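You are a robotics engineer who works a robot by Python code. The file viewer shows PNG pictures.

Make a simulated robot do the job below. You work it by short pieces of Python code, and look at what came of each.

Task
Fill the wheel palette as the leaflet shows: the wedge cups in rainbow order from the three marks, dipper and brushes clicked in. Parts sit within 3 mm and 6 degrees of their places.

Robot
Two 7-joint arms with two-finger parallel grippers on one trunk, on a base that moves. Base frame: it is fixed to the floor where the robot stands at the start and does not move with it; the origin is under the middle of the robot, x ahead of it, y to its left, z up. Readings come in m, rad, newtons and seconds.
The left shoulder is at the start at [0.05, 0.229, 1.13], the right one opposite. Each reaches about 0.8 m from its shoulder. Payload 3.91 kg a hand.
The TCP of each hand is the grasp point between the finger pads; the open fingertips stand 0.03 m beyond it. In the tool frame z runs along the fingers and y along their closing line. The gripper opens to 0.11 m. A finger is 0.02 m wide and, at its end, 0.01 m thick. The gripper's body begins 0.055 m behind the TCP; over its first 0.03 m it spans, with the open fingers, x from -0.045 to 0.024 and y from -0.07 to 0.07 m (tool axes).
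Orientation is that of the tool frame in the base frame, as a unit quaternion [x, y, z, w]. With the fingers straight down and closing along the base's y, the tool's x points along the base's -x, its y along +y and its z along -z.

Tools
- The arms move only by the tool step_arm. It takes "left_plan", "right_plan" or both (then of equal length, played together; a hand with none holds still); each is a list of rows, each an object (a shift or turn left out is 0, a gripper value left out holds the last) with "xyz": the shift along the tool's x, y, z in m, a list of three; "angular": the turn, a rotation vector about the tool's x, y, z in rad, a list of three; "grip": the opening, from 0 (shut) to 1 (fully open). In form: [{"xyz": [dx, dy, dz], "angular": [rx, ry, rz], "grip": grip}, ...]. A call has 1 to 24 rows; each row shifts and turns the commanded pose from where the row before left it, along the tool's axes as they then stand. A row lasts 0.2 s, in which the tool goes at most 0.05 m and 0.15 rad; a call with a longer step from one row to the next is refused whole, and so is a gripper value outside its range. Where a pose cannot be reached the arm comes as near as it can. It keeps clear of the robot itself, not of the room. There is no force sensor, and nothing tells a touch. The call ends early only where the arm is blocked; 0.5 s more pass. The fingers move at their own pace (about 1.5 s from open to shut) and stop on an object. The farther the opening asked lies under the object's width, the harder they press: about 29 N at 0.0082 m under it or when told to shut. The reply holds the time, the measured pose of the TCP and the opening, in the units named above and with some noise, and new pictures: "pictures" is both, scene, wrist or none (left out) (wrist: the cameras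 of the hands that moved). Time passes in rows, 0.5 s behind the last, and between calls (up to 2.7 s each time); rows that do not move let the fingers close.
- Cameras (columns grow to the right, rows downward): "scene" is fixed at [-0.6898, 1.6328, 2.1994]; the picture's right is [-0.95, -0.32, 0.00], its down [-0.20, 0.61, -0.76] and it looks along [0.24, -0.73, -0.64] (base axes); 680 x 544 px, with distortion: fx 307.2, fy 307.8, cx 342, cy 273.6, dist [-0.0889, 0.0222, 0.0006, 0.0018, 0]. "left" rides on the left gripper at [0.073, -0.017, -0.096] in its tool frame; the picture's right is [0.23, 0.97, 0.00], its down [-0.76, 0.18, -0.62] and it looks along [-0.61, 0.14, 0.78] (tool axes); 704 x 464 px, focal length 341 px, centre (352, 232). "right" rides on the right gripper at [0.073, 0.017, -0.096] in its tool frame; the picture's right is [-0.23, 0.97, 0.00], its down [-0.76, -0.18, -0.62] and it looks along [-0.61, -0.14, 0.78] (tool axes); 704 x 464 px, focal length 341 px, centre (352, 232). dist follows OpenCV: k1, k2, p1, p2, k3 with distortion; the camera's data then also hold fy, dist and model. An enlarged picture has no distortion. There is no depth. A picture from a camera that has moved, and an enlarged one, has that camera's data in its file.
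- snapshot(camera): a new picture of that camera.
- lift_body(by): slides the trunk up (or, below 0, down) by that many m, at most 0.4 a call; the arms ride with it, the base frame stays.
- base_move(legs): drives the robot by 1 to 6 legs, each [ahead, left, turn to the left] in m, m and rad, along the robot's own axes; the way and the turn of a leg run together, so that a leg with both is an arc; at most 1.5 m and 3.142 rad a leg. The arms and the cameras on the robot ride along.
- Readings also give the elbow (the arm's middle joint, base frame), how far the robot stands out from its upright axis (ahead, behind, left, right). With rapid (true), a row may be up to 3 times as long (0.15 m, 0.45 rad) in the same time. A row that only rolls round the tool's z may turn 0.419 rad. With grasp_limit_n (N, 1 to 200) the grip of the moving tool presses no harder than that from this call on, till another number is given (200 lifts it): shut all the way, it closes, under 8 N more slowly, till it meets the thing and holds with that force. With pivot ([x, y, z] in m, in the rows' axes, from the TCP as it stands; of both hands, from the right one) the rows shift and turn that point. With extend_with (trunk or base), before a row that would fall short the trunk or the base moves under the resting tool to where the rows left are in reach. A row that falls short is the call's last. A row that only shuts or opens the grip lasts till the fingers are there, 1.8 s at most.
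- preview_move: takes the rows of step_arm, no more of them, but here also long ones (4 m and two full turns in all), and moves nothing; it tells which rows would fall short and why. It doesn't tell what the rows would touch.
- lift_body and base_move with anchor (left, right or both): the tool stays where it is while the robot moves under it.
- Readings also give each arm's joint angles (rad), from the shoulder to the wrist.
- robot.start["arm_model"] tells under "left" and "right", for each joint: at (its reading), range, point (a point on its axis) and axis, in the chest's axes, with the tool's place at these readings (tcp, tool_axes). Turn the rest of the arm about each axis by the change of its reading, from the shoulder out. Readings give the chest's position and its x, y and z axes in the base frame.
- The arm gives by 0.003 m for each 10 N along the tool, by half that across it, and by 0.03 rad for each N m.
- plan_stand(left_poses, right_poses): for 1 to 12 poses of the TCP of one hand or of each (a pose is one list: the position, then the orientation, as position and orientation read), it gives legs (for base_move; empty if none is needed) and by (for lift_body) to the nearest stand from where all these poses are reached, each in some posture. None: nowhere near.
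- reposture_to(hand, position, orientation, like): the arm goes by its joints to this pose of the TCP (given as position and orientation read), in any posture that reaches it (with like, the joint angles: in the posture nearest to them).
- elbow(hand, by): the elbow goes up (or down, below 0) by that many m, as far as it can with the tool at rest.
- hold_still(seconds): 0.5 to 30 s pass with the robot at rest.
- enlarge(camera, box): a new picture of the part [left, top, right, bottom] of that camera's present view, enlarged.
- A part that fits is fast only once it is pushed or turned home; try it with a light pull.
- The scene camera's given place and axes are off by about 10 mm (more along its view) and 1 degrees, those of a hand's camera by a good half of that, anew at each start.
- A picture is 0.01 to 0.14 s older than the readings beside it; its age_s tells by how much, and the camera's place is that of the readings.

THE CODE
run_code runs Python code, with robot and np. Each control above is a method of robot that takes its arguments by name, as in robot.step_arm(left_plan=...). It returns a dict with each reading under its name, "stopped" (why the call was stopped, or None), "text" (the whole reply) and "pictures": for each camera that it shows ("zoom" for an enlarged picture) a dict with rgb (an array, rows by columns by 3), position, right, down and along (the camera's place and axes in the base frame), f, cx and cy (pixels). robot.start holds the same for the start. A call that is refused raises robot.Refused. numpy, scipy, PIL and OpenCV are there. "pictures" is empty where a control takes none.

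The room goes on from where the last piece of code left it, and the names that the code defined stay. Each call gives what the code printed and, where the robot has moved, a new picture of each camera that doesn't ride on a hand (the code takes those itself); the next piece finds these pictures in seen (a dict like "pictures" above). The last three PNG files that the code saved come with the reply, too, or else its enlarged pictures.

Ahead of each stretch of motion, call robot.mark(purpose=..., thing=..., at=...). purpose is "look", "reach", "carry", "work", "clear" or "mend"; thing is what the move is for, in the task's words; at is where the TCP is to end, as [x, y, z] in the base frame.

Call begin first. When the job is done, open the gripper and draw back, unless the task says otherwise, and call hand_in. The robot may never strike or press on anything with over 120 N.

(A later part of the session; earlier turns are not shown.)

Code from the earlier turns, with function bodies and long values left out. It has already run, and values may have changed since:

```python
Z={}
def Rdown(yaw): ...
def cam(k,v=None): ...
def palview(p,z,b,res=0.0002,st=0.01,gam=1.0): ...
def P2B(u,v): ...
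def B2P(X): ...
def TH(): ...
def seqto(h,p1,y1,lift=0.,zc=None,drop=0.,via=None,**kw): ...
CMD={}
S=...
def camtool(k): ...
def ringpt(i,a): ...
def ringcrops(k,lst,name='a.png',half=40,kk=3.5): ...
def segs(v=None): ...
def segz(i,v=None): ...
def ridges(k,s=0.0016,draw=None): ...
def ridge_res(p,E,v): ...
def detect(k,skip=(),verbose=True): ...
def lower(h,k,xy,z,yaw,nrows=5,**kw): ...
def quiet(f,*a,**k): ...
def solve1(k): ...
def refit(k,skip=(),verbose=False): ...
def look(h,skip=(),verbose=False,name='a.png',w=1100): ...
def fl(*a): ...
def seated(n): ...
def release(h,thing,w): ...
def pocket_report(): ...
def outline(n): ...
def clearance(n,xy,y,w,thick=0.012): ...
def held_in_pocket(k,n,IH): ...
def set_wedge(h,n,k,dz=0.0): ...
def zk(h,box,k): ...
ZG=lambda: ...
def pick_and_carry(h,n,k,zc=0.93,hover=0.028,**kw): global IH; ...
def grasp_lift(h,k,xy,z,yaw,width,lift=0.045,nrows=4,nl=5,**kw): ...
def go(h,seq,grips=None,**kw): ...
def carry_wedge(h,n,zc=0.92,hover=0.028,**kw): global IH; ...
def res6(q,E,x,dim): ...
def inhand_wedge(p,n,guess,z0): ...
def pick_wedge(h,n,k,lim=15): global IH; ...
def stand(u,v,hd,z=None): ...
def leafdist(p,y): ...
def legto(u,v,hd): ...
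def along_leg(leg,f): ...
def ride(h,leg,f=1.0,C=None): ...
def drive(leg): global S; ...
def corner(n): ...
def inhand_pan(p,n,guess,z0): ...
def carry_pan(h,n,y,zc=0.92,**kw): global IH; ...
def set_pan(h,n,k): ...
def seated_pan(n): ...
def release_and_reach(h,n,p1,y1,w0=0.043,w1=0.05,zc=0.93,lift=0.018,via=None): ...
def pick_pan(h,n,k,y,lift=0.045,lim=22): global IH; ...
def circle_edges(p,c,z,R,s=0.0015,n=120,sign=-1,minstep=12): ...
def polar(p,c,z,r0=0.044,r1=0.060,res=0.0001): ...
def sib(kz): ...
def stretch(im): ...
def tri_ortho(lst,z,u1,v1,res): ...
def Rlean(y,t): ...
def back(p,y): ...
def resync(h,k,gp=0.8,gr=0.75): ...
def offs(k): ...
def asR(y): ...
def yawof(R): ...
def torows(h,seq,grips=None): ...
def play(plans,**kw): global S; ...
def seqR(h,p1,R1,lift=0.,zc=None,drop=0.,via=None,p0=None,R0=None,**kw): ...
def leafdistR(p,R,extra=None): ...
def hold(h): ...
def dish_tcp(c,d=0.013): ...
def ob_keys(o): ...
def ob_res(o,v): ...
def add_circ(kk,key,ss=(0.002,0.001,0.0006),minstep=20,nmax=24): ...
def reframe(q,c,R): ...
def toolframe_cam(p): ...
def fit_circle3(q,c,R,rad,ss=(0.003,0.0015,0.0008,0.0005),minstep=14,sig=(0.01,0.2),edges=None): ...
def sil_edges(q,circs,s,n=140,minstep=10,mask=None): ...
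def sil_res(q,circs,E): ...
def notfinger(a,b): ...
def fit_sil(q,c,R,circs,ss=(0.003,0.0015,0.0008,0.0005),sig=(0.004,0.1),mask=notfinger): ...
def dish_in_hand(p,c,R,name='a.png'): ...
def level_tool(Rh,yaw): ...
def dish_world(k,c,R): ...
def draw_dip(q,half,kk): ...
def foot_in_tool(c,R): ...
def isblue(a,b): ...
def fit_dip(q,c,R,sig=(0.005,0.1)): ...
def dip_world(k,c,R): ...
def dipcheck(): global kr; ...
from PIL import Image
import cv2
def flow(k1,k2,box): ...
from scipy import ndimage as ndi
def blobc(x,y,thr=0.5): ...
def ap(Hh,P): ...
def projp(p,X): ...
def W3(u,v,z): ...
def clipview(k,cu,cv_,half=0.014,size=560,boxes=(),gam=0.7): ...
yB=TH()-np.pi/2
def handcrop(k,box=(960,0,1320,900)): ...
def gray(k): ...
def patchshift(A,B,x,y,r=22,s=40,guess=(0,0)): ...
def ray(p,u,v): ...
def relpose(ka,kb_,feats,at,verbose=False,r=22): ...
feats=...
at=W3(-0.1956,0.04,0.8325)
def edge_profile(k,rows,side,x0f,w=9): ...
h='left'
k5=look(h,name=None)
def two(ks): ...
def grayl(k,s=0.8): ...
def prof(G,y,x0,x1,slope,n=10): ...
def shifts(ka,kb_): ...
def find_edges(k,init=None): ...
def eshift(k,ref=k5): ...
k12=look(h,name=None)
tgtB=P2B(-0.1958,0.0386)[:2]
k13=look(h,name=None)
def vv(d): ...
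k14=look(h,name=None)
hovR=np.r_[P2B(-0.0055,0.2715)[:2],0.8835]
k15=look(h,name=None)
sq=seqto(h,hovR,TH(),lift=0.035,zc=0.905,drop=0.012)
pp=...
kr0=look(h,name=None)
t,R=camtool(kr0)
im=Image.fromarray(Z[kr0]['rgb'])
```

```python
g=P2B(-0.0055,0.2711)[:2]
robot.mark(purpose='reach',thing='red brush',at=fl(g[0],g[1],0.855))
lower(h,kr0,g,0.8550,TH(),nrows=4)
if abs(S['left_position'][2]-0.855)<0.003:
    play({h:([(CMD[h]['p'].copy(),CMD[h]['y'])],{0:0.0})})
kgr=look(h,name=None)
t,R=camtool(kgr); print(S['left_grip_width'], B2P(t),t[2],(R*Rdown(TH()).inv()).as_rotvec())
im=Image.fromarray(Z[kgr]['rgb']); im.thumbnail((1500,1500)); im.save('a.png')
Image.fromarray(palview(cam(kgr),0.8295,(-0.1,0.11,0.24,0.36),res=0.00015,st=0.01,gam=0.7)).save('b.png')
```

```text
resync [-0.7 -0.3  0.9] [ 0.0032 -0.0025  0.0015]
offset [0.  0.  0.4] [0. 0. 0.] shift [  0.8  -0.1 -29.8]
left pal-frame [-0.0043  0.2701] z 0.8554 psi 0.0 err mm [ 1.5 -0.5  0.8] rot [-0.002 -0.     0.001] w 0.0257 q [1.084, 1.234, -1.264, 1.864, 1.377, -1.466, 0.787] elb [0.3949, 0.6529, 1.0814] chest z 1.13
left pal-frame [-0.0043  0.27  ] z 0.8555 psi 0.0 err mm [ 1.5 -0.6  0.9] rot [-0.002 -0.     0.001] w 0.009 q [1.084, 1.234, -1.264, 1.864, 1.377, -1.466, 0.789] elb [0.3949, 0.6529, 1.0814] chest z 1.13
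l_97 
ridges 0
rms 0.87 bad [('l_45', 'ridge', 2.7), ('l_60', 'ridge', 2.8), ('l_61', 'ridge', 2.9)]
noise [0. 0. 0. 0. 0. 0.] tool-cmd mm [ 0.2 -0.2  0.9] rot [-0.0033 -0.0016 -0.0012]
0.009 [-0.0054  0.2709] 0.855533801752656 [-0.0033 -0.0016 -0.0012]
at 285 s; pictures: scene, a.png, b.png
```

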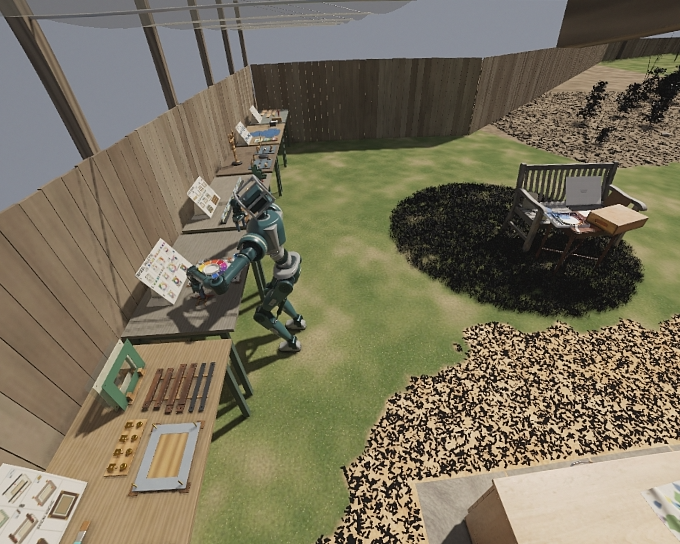

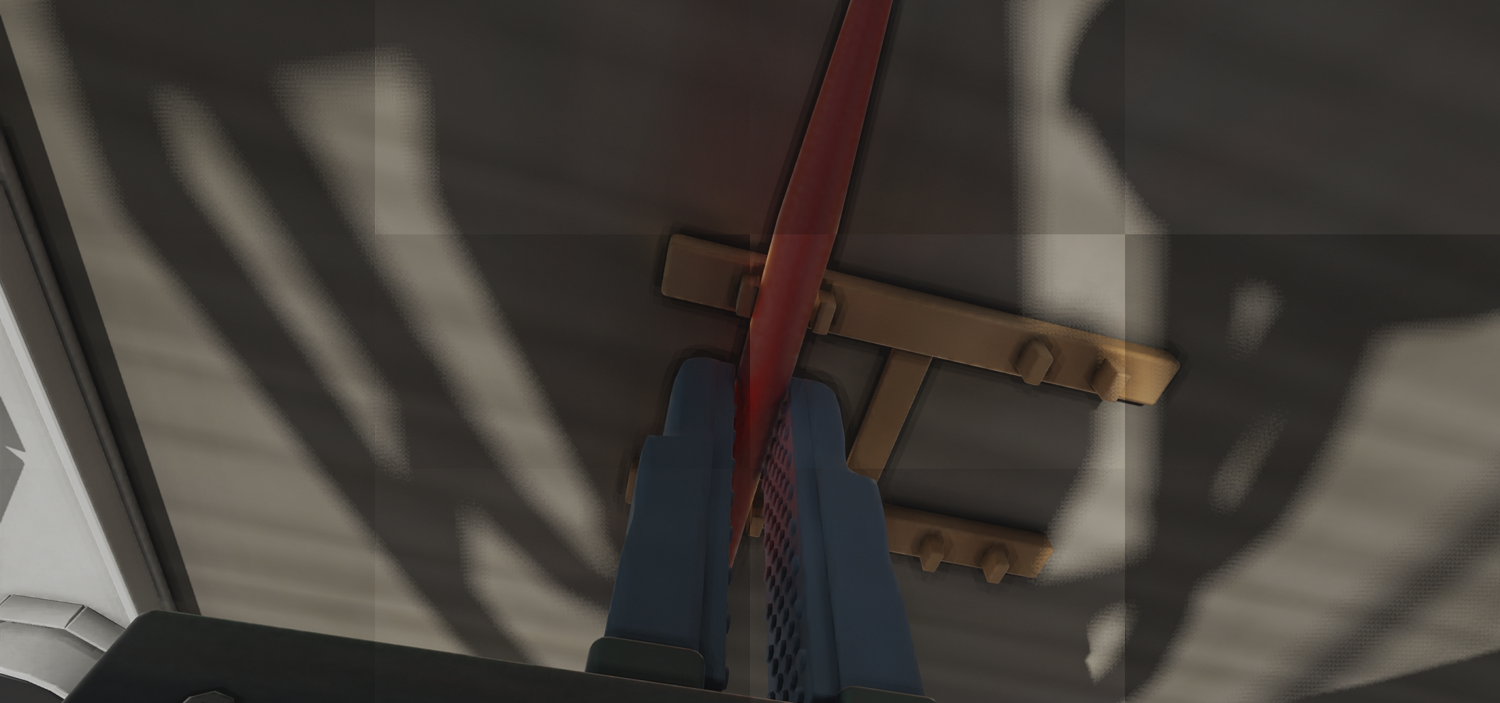

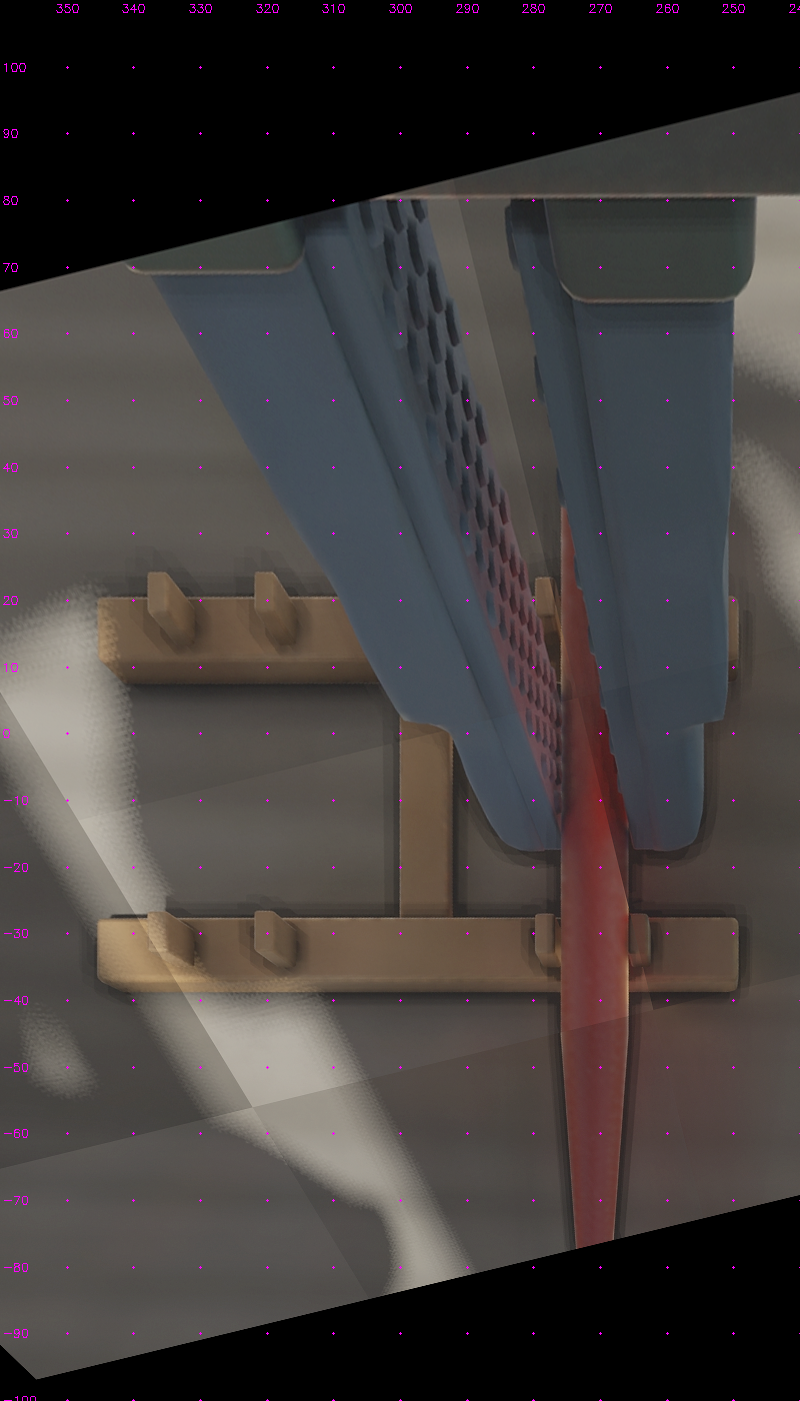

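```python
resync(h,kgr,0.8,0.6)
tgtR=P2B(-0.1605,0.0404)[:2]
sq=seqto(h,np.r_[tgtR,0.873],yB,lift=0.04,zc=0.905,drop=0.028)
pp=CMD[h]['p']
for s in sq:
    print(B2P(s[0]).round(4),s[0][2].round(4),round(np.degrees(s[1]-TH()),1), 'step',round(np.linalg.norm(s[0]-pp),4)); pp=s[0]
# clearance of the brush over the palette's things along the path
obst=[((0,0),0.065,0.856),((-0.112,0.112),0.02,0.843),((-0.112,-0.112),0.02,0.843),((0.112,0.112),0.02,0.843),((-0.178,-0.1042),0.027,0.881)]
worst=1
for s in sq:
    ps=s[1]-TH(); c=B2P(s[0]); zb=s[0][2]-0.0262-0.005
    for a in np.linspace(-0.075,0.095,35):
        q=c+a*np.array([np.cos(ps),np.sin(ps)])
        for cc,r,zt in obst:
            worst=min(worst,max(np.linalg.norm(q-cc)-r-0.005,zb-zt))
print('least clearance',worst)
if worst>0.008:
    robot.mark(purpose='carry',thing='red brush',at=fl(tgtR[0],tgtR[1],0.858))
    go(h,sq)
    q1=look(h,name=None)
    t,R=camtool(q1); print(S['left_grip_width'], B2P(t),t[2],(R*Rdown(yB).inv()).as_rotvec())
    im=Image.fromarray(Z[q1]['rgb']); im.thumbnail((1500,1500)); im.save('a.png')
    Image.fromarray(palview(cam(q1),0.8323,(-0.225,-0.125,-0.07,0.13),res=0.00012,st=0.01,gam=0.8)).save('b.png')
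```

```text
resync [ 0.1 -0.1  0.7] [-0.0017 -0.0007 -0.0001]
[-0.0054  0.2709] 0.8691 -0.0 step 0.0138
[-0.0069  0.2688] 0.8969 -0.8 step 0.0279
[-0.0204  0.2487] 0.8999 -8.7 step 0.0243
[-0.0339  0.2287] 0.9012 -16.5 step 0.0242
[-0.0474  0.2086] 0.9021 -24.3 step 0.0242
[-0.0608  0.1886] 0.9027 -32.2 step 0.0242
[-0.0743  0.1685] 0.9031 -40.0 step 0.0242
[-0.0878  0.1485] 0.9034 -47.8 step 0.0242
[-0.1013  0.1284] 0.9035 -55.6 step 0.0242
[-0.1148  0.1084] 0.9035 -63.5 step 0.0242
[-0.1283  0.0883] 0.9033 -71.3 step 0.0242
[-0.1418  0.0683] 0.903 -79.1 step 0.0242
[-0.1553  0.0482] 0.9022 -87.0 step 0.0242
[-0.1605  0.0404] 0.8868 -90.0 step 0.018
[-0.1605  0.0404] 0.873 -90.0 step 0.0138
least clearance 0.0161727736583398
rows 15
every row is in reach
left pal-frame [-0.1619  0.0389] z 0.8724 psi -90.0 err mm [-0.7 -1.9 -0.6] rot [-0.001 -0.004 -0.002] w 0.009 q [1.154, 0.66, -1.426, 2.297, 1.246, -1.698, 0.192] elb [0.5447, 0.5748, 1.0298] chest z 1.1323
l_98 blue(8) 2.2 0.7 0.0d; bv(8) 2.1 0.3 -0.0d; violet(8) 2.2 -0.0 0.2d; rv(4) 2.2 -0.0 -0.1d; ochre(50) 1.6 0.7
ridges 4
rms 0.87 bad [('l_45', 'ridge', 2.7), ('l_60', 'ridge', 2.8), ('l_61', 'ridge', 2.9)]
noise [-0.001  -0.0008  0.0005  0.0002  0.0013  0.    ] tool-cmd mm [-1.  -0.5 -1.1] rot [-0.0017 -0.0008 -0.0018]
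0.009 [-0.1616  0.0403] 0.871927674855878 [-0.0017 -0.0008 -0.0018]
at 288 s; pictures: scene, a.png, b.png
```

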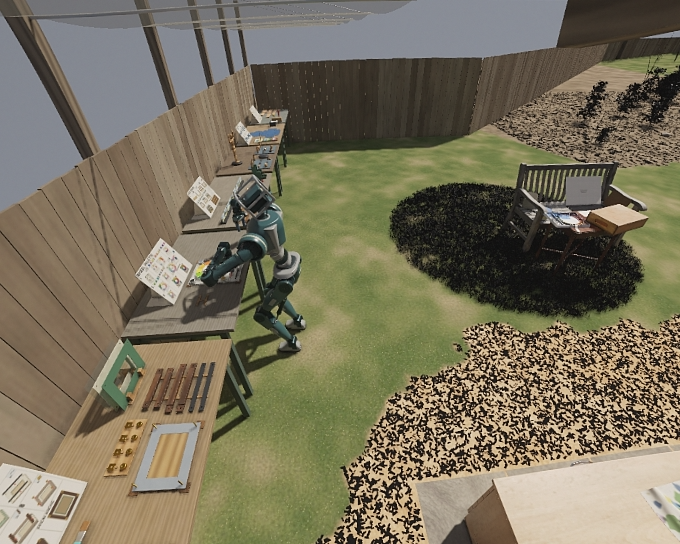

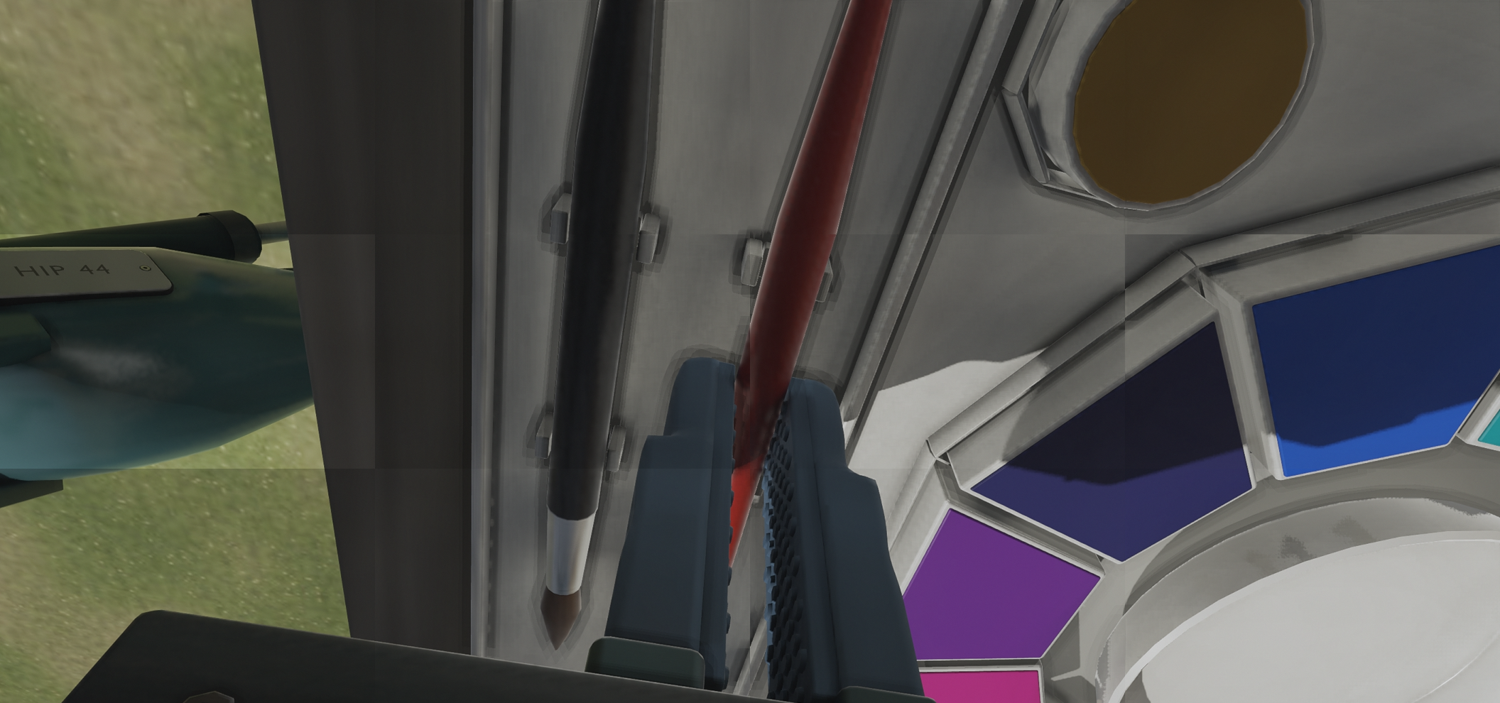

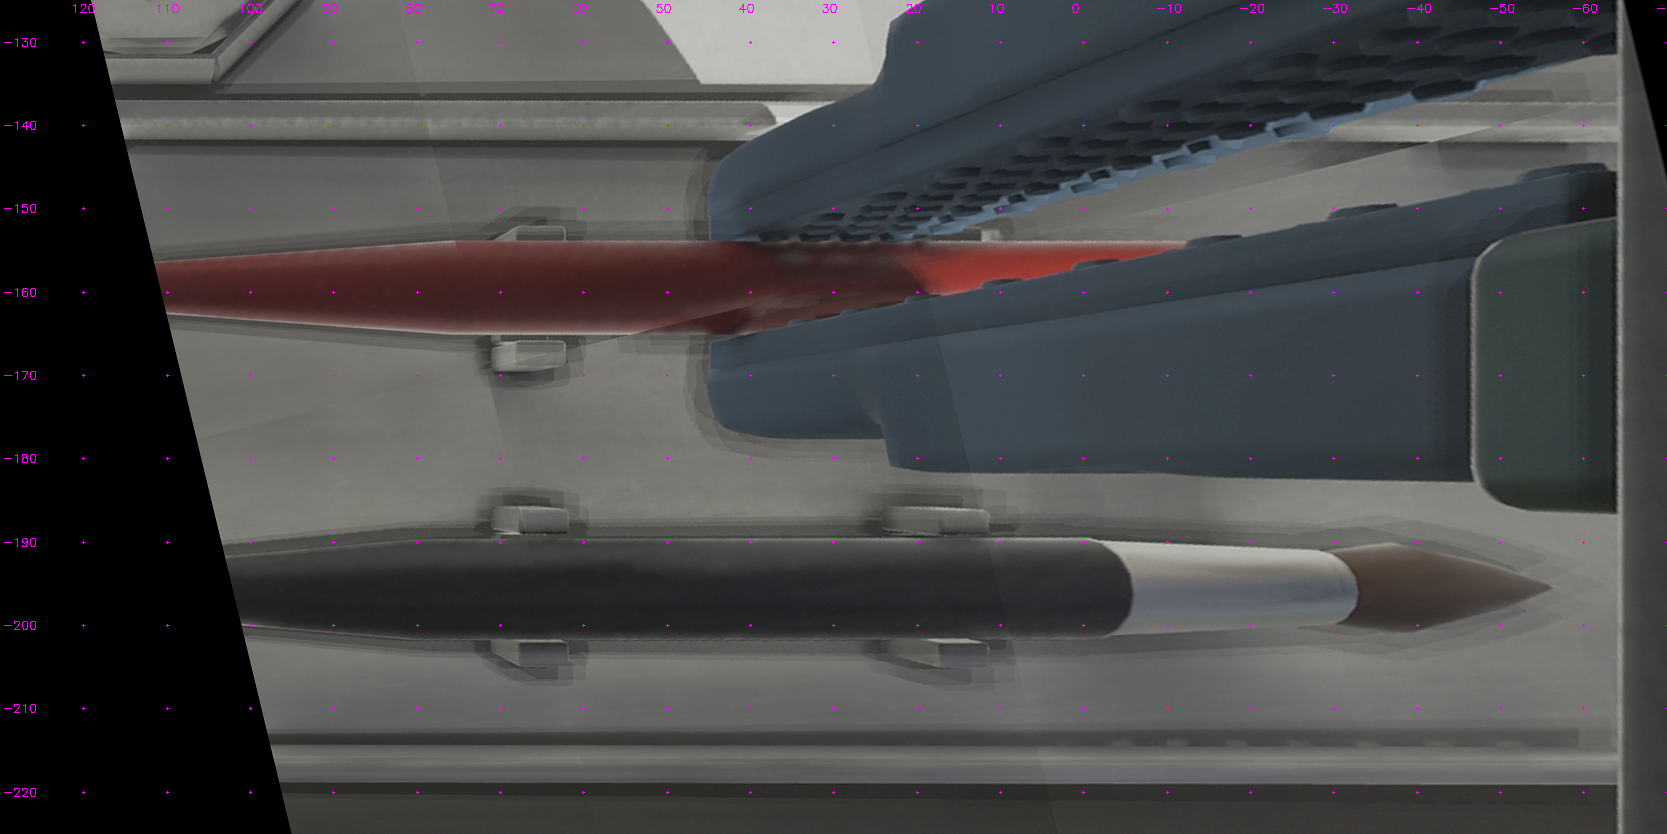

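```python
tgtR=P2B(-0.1607,0.0404)[:2]
robot.mark(purpose='carry',thing='red brush',at=fl(tgtR[0],tgtR[1],0.858))
lower(h,q1,tgtR,0.8635,yB,nrows=3)
q2=look(h,name=None)
t,R=camtool(q2); print(S['left_grip_width'], B2P(t),t[2],(R*Rdown(yB).inv()).as_rotvec())
Image.fromarray(palview(cam(q2),0.8322,(-0.21,-0.135,-0.04,0.13),res=0.00012,st=0.01,gam=0.8)).save('b.png')
two((kgr,q1,q2))
```

```text
resync [-0.8 -0.4 -0.9] [-0.0009 -0.0017 -0.0013]
offset [0.  0.  0.4] [0. 0. 0.] shift [ 0.6  0.4 -9. ]
left pal-frame [-0.1581  0.0406] z 0.8619 psi -90.0 err mm [ 2.3  1.3 -1.2] rot [-0.001 -0.004  0.001] w 0.009 q [1.138, 0.665, -1.44, 2.285, 1.222, -1.681, 0.178] elb [0.5425, 0.5767, 1.0243] chest z 1.1323
l_99 blue(6) 0.2 -0.3 -0.2d; bv(8) 0.2 -0.4 -0.1d; violet(8) 0.2 -0.4 -0.0d; ochre(51) 0.3 -0.2
ridges 4
rms 0.87 bad [('l_45', 'ridge', 2.7), ('l_60', 'ridge', 2.8), ('l_61', 'ridge', 2.9)]
noise [ 0.     -0.0003 -0.0001 -0.0001 -0.0003  0.0001] tool-cmd mm [0.6 0.8 0.6] rot [-0.0015 -0.0014 -0.0013]
0.009 [-0.1599  0.0409] 0.863663634044612 [-0.0015 -0.0014 -0.0013]
at 289 s; pictures: scene, b.png, a.png
```

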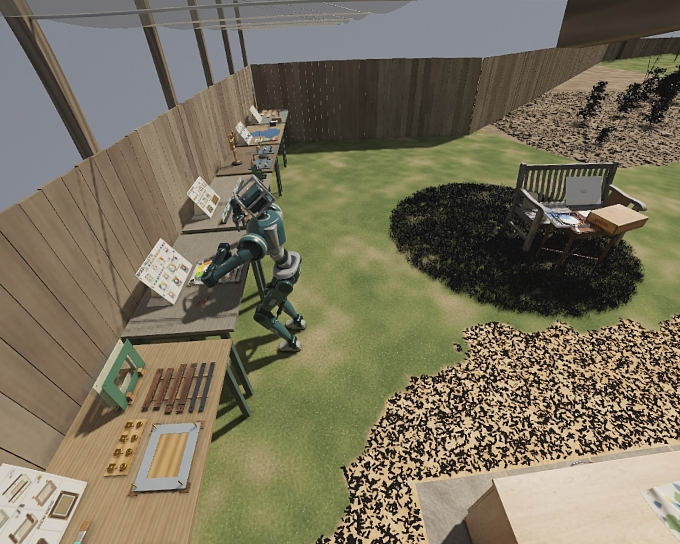

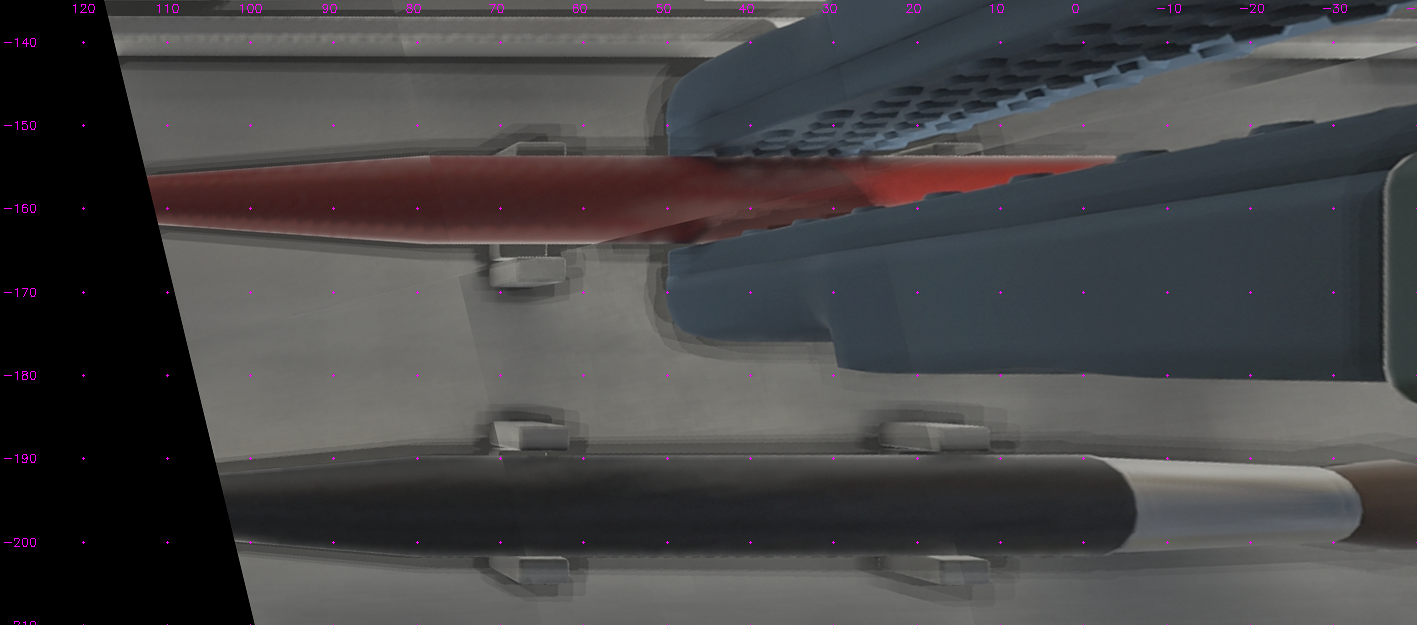

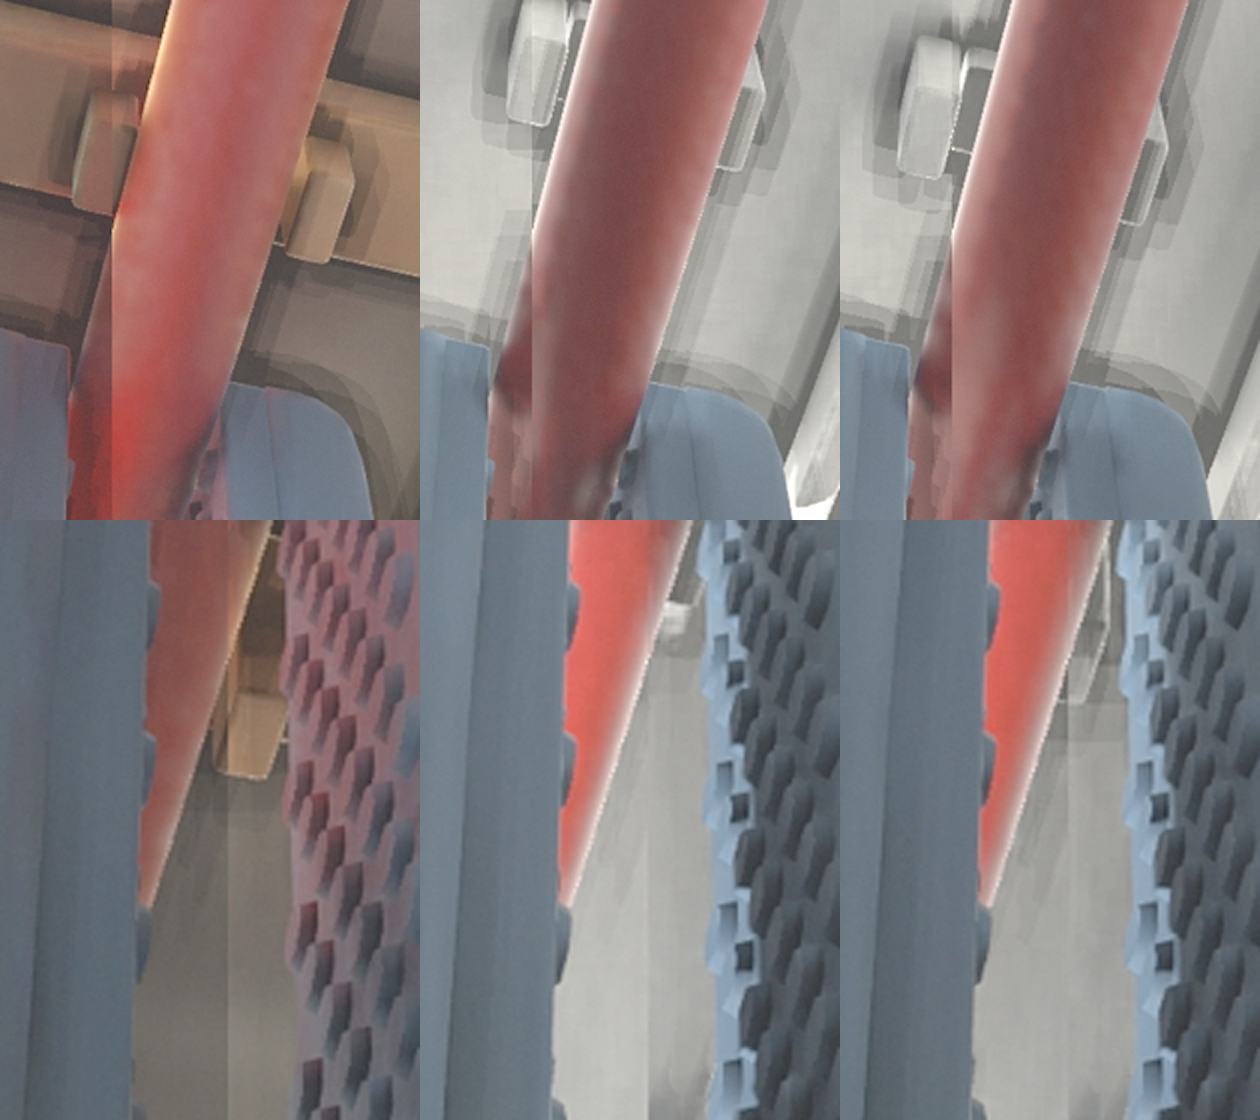

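```python
tgtR=P2B(-0.1614,0.0401)[:2]
robot.mark(purpose='work',thing='red brush',at=fl(tgtR[0],tgtR[1],0.858))
play({h:([(np.r_[tgtR,z],yB) for z in (0.8620,0.8592,0.8568)],)})
q3=look(h,name=None)
t,R=camtool(q3); print(S['left_grip_width'], B2P(t),t[2],(R*Rdown(yB).inv()).as_rotvec())
featsQ=[f for f in feats[3:]]+[(-0.1875,0.065,0.833),(-0.2035,0.065,0.833),(-0.1875,0.015,0.833),(-0.2035,0.015,0.833),(-0.1956,-0.032,0.835),(-0.0785,0.0835,0.839),(-0.047,0.052,0.839)]
atR=W3(-0.1604,0.04,0.8315)
relpose(q2,q3,featsQ,atR+[0,0,0.005])
two((kgr,q2,q3))
```

```text
left pal-frame [-0.1583  0.0396] z 0.8568 psi -90.0 err mm [3.1 0.8 0. ] rot [-0.001 -0.004  0.001] w 0.009 q [1.127, 0.665, -1.45, 2.278, 1.203, -1.672, 0.175] elb [0.5405, 0.576, 1.0228] chest z 1.1323
l_100 blue(6) 1.0 -0.3 -0.2d; bv(8) 1.0 -0.4 -0.0d; violet(6) 0.9 -0.4 0.1d; ochre(51) 0.8 -0.2
ridges 4
rms 0.87 bad [('l_45', 'ridge', 2.7), ('l_60', 'ridge', 2.8), ('l_61', 'ridge', 2.9)]
noise [-0.0002 -0.0005 -0.0003 -0.0006  0.001   0.0003] tool-cmd mm [1.  1.1 0.7] rot [-0.0003 -0.0011 -0.0005]
0.009 [-0.16    0.0407] 0.8575471450795615 [-0.0003 -0.0011 -0.0005]
l_99 -> l_100 n 16 shift uvz mm [-0.2  -0.09 -6.15] sd [0.03 0.03 0.06] rot uvz [ 0.0012  0.0017 -0.0004] rms 0.49
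at 290 s; pictures: scene, a.png
```

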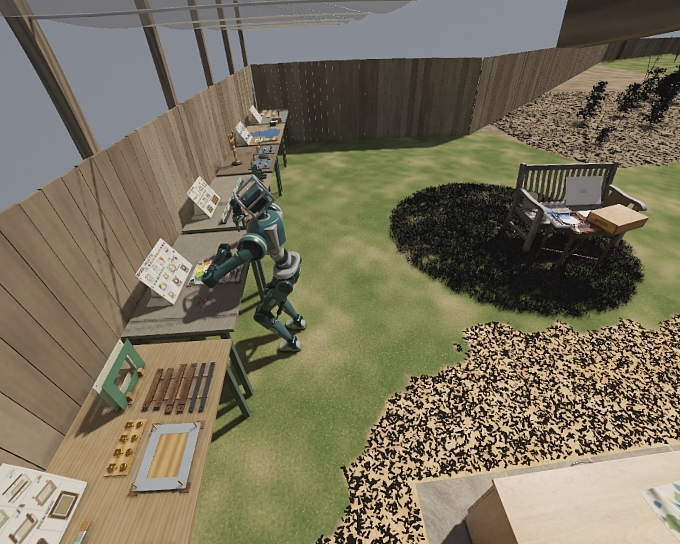

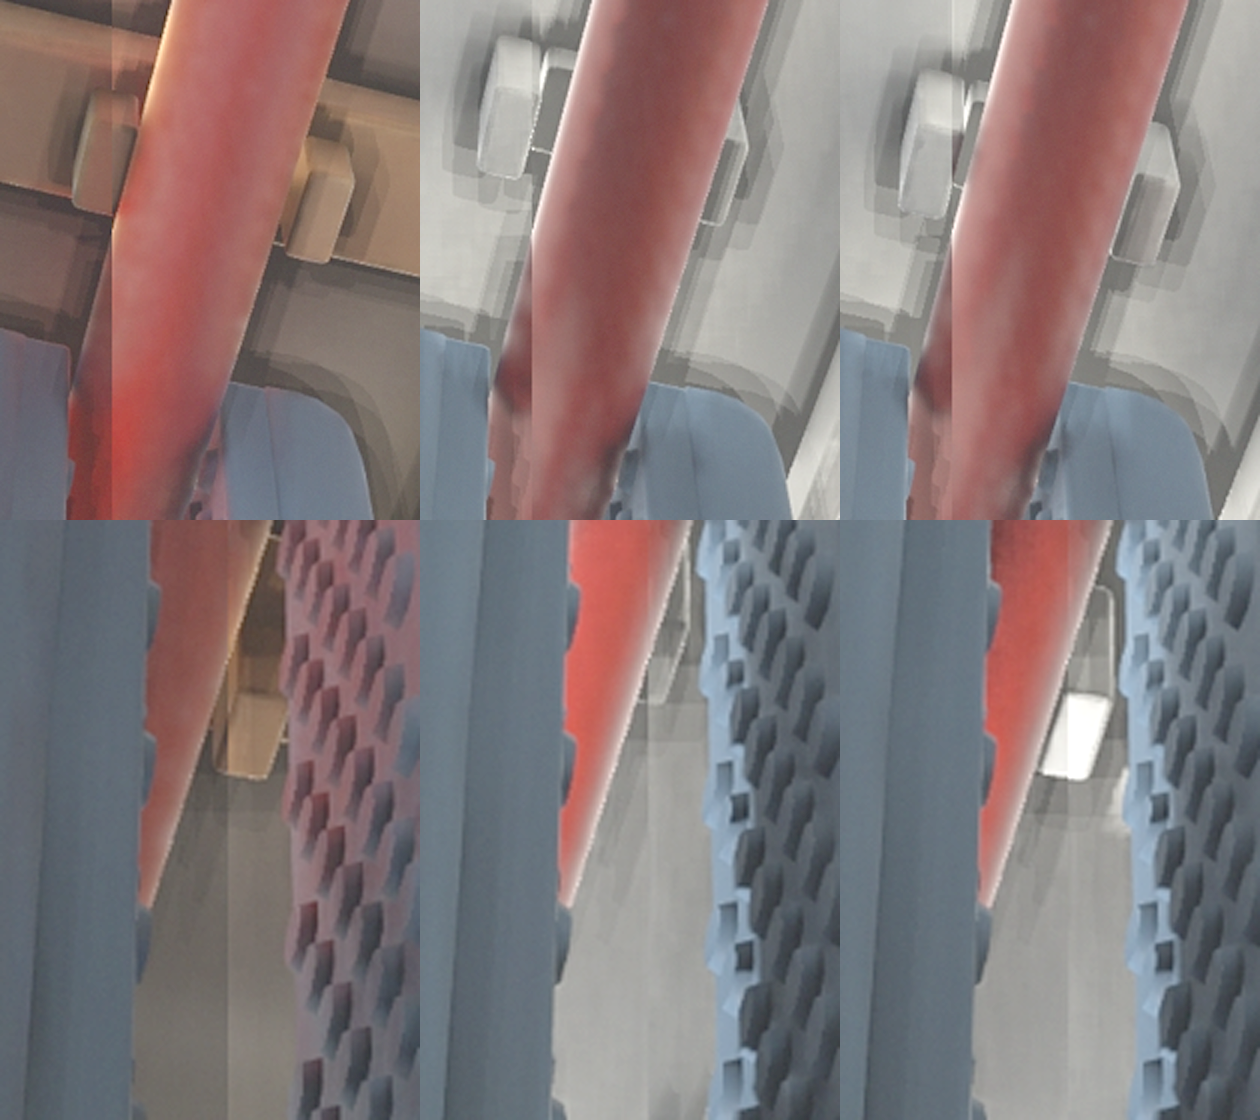

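```python
tgtR=P2B(-0.1617,0.0399)[:2]
play({h:([(np.r_[tgtR,z],yB) for z in (0.8545,0.8518,0.8500,0.8500)],)})
q4=look(h,name=None)
t,R=camtool(q4); print(S['left_grip_width'], B2P(t),t[2],(R*Rdown(yB).inv()).as_rotvec())
relpose(q3,q4,featsQ,atR)
two((kgr,q3,q4))
Image.fromarray(palview(cam(q4),0.8318,(-0.21,-0.135,-0.04,0.13),res=0.00012,st=0.01,gam=0.8)).save('b.png')
```

```text
left pal-frame [-0.1589  0.0389] z 0.8569 psi -90.0 err mm [2.9 0.1 6.9] rot [-0.002 -0.006  0.001] w 0.009 q [1.126, 0.663, -1.45, 2.278, 1.197, -1.672, 0.175] elb [0.5402, 0.5735, 1.0243] chest z 1.1322
l_101 blue(6) -0.8 -0.6 -0.1d; bv(8) -0.8 -0.5 -0.1d; violet(6) -0.9 -0.3 -0.3d; ochre(49) -0.4 -0.6
ridges 3
rms 0.86 bad [('l_45', 'ridge', 2.7), ('l_60', 'ridge', 2.8), ('l_61', 'ridge', 2.9)]
noise [ 0.0005  0.0002 -0.0006 -0.0003 -0.0001  0.0011] tool-cmd mm [1.  0.8 7.2] rot [-0.0018 -0.006  -0.0017]
0.009 [-0.1605  0.0403] 0.857247538671681 [-0.0018 -0.006  -0.0017]
l_100 -> l_101 n 18 shift uvz mm [-0.34 -0.52 -0.23] sd [0.03 0.03 0.05] rot uvz [-0.0009 -0.003  -0.0003] rms 0.52
at 291 s; pictures: scene, a.png, b.png
```

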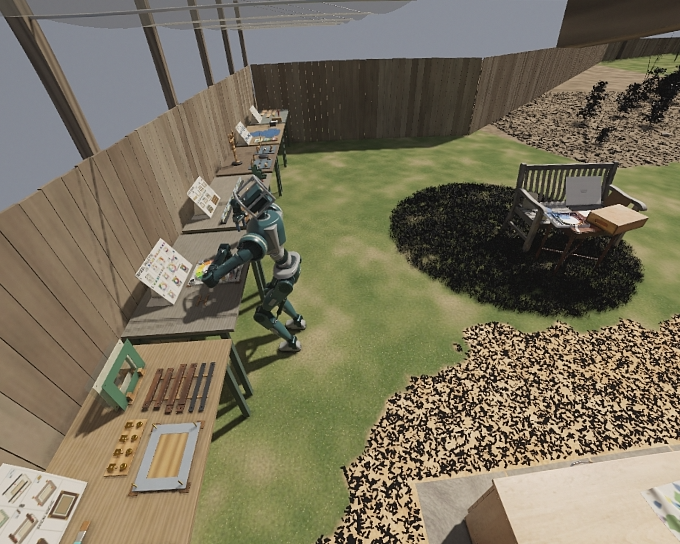

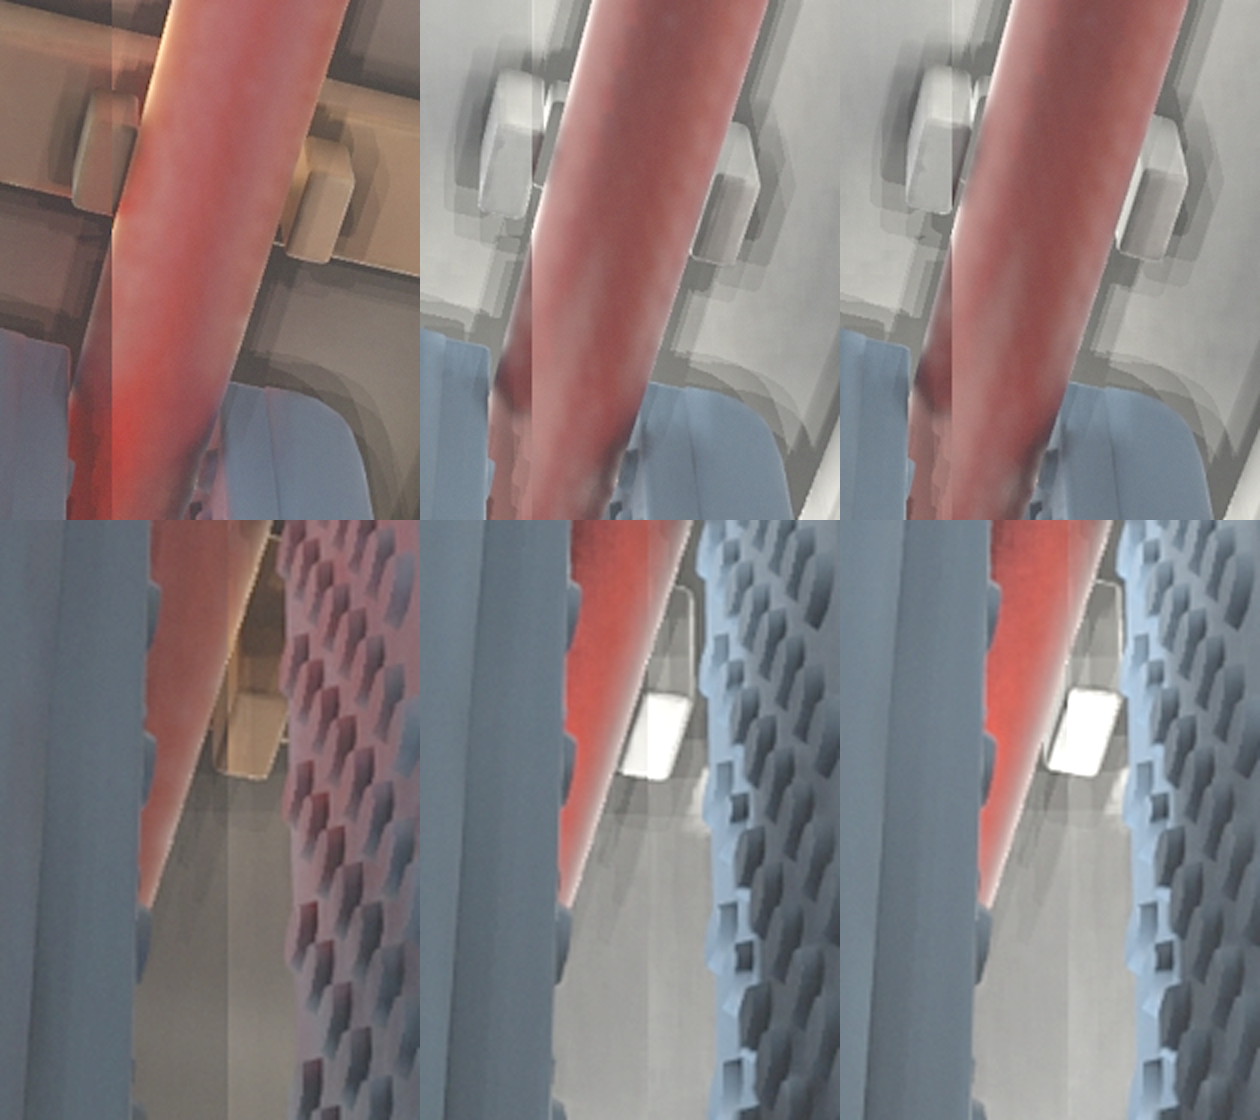

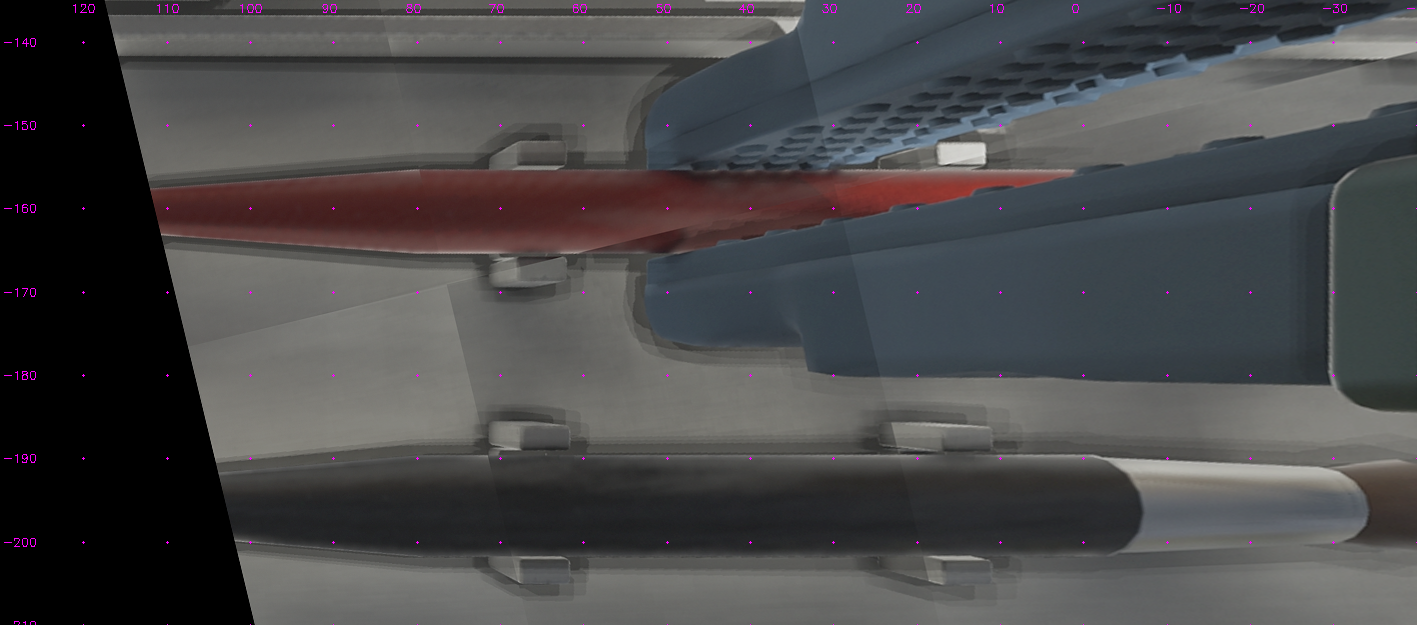

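```python
def vr(d): return P2B(-0.1615,0.0399+d)[:2]
robot.mark(purpose='work',thing='red brush',at=fl(*vr(0.002),0.8572))
play({h:([(np.r_[vr(0),z],yB) for z in (0.8528,0.8550,0.8558)],)})
q5=look(h,name=None); relpose(q4,q5,featsQ,atR)
play({h:([(np.r_[vr(d),z],yB) for d,z in ((0,0.8560),(0,0.8562),(0,0.8564),(0.0012,0.8564),(0.0027,0.8564))],)},grasp_limit_n=1)
q6=look(h,name=None); relpose(q4,q6,featsQ,atR)
def shiftsR(ka,kb_):
    A,B=gray(ka),gray(kb_)
    for nm,(x,y,r) in {'taperL':(1100,297,25),'postfar':(1062,742,14),'postR':(1158,445,22),'postL':(1047,412,22),'fingerL':(1010,510,20)}.items():
        m=patchshift(A,B,x,y,r=r,s=20); print('  ',nm,None if m is None else (m[1].round(2),round(float(m[2]),2)))
shiftsR(q5,q6)
two((q4,q5,q6))
```

```text
left pal-frame [-0.1588  0.0388] z 0.8569 psi -90.0 err mm [2.9 0.1 1.1] rot [-0.001 -0.004  0.001] w 0.009 q [1.126, 0.663, -1.449, 2.279, 1.201, -1.674, 0.176] elb [0.5402, 0.5735, 1.0243] chest z 1.1304
l_102 blue(6) -0.9 -0.6 -0.1d; bv(8) -0.9 -0.5 -0.1d; violet(6) -0.9 -0.3 -0.3d; ochre(50) -0.5 -0.6
ridges 3
rms 0.86 bad [('l_45', 'ridge', 2.7), ('l_60', 'ridge', 2.8), ('l_61', 'ridge', 2.9)]
noise [ 0.0005  0.0002 -0.0006 -0.0004 -0.0003  0.0006] tool-cmd mm [0.8 0.7 1.5] rot [-0.0014 -0.0043 -0.0019]
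l_101 -> l_102 n 18 shift uvz mm [ 0.   -0.    0.01] sd [0.01 0.01 0.02] rot uvz [ 0.0005  0.0012 -0.0002] rms 0.11
left pal-frame [-0.16    0.0412] z 0.8556 psi -90.0 err mm [ 1.9 -0.7 -0.8] rot [0.001 0.002 0.001] w 0.01 q [1.148, 0.67, -1.468, 2.279, 1.216, -1.66, 0.178] elb [0.54, 0.5766, 1.025] chest z 1.1295
l_103 blue(6) -0.4 -0.2 -0.0d; bv(8) -0.4 -0.2 -0.0d; violet(6) -0.4 -0.1 -0.1d; ochre(51) -0.2 -0.3
ridges 4
rms 0.86 bad [('l_45', 'ridge', 2.7), ('l_60', 'ridge', 2.8), ('l_61', 'ridge', 2.9)]
noise [ 0.0003  0.     -0.0003  0.0002  0.0003 -0.0001] tool-cmd mm [ 1.5 -0.6  0.1] rot [-0.0021  0.0024 -0.0008]
l_101 -> l_103 n 17 shift uvz mm [-0.01  1.26 -0.95] sd [0.02 0.02 0.04] rot uvz [0.0011 0.0066 0.0001] rms 0.35
   taperL (array([-0.86,  7.98]), 0.99)
   postfar (array([-1.82, 10.11]), 0.97)
   postR (array([-2.3 , 12.13]), 0.98)
   postL (array([-1.6 , 11.32]), 0.93)
   fingerL (array([-1.43,  0.1 ]), 0.82)
at 293 s; pictures: scene, a.png
```

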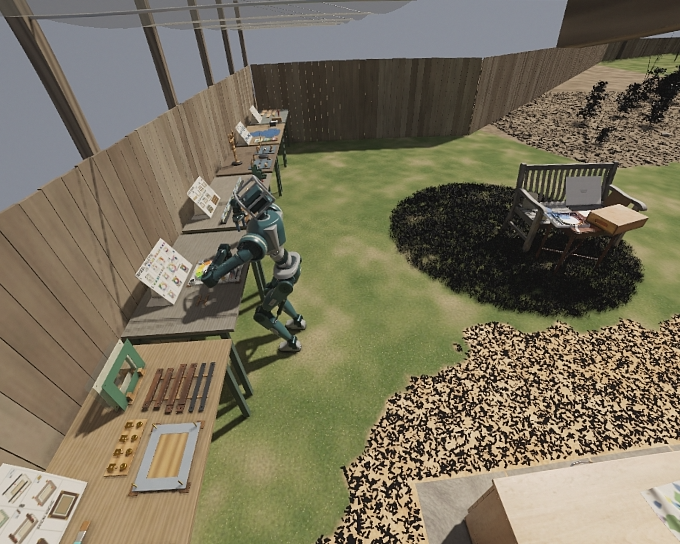

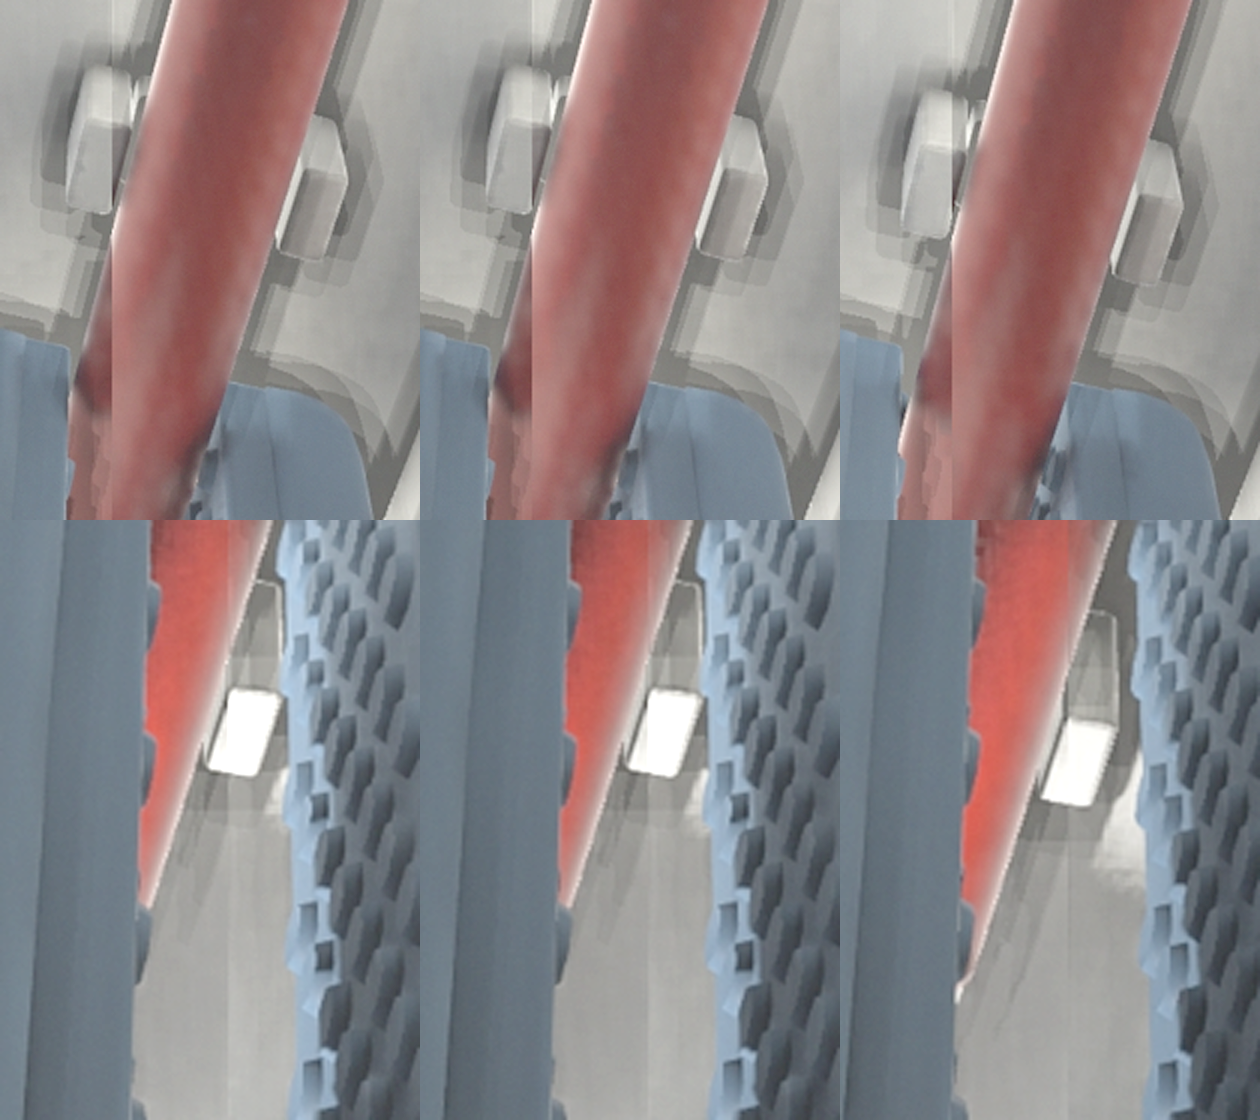

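```python
def red_edges(k,zc):
    # silhouette edges of the red brush in the palette frame, from a rectified view
    p=cam(k); out=[]
    img=Z[k]['rgb'].astype(np.float32); chrom=cv2.GaussianBlur((img[...,0]-img[...,1])/(img.sum(2)+30),(0,0),0.6)
    G=grayl(k,0.6)
    for v in np.r_[np.arange(0.106,0.081,-0.002),np.arange(0.078,0.072,-0.002),0.058,0.056]:
        us=np.arange(-0.1685,-0.152,0.00002); acc=0
        for dv in np.linspace(-0.0007,0.0007,7):
            X=np.array([W3(u,v+dv,zc) for u in us[[0,-1]]]); X=X[0]+(X[1]-X[0])*np.linspace(0,1,len(us))[:,None]
            uv,_=projp(p,X); acc=acc+ndi.map_coordinates(chrom,[uv[:,1],uv[:,0]],order=1)
        acc/=7; m=acc>0.5*(np.percentile(acc,5)+0.035+np.percentile(acc,5)); i=np.nonzero(m)[0]
        d=ndi.gaussian_filter1d(acc,4,order=1)
        a=max(i[0]-30,0)+np.argmax(d[max(i[0]-30,0):i[0]+8]); b=i[-1]-8+np.argmin(d[i[-1]-8:i[-1]+30])
        out.append((v,us[a],us[b]))
    return np.array(out)
ER={k:red_edges(k,0.8315) for k in (q3,q4,q5,q6)}
for k,e in ER.items():
    w=(e[:,2]-e[:,1])*1e3; c=(e[:,2]+e[:,1])*500; n=13
    A=np.polyfit(e[:n,0]*1e3,w[:n],1); wb=np.median(w[n:])
    print(k,'slope %.4f barrel %.3f taper start v %.2f  w@95 %.3f centre %.2f'%(A[0],wb,(wb-A[1])/A[0],np.polyval(A,95),c.mean()),'rms',np.std(w[:n]-np.polyval(A,e[:n,0]*1e3)).round(3), 'TCP',(B2P(camtool(k)[0])*1e3).round(2),(camtool(k)[0][2]*1e3).round(2))
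ims=[palview(cam(k),0.8315,(-0.172,-0.148,-0.02,0.115),res=0.00008,st=0.01,gam=0.7) for k in (q3,q5,q6)]
Image.fromarray(np.vstack(ims)).save('a.png')
```

```text
l_100 slope -0.1436 barrel 10.100 taper start v 80.51  w@95 8.019 centre -159.94 rms 0.021 TCP [-160.04   40.7 ] 857.57
l_101 slope -0.1442 barrel 10.100 taper start v 79.94  w@95 7.928 centre -160.28 rms 0.013 TCP [-160.46   40.29] 857.26
l_102 slope -0.1444 barrel 10.090 taper start v 80.10  w@95 7.939 centre -160.26 rms 0.012 TCP [-160.43   40.26] 857.28
l_103 slope -0.1449 barrel 10.080 taper start v 80.25  w@95 7.943 centre -160.33 rms 0.012 TCP [-160.31   41.45] 856.46
at 293 s; pictures: a.png
```

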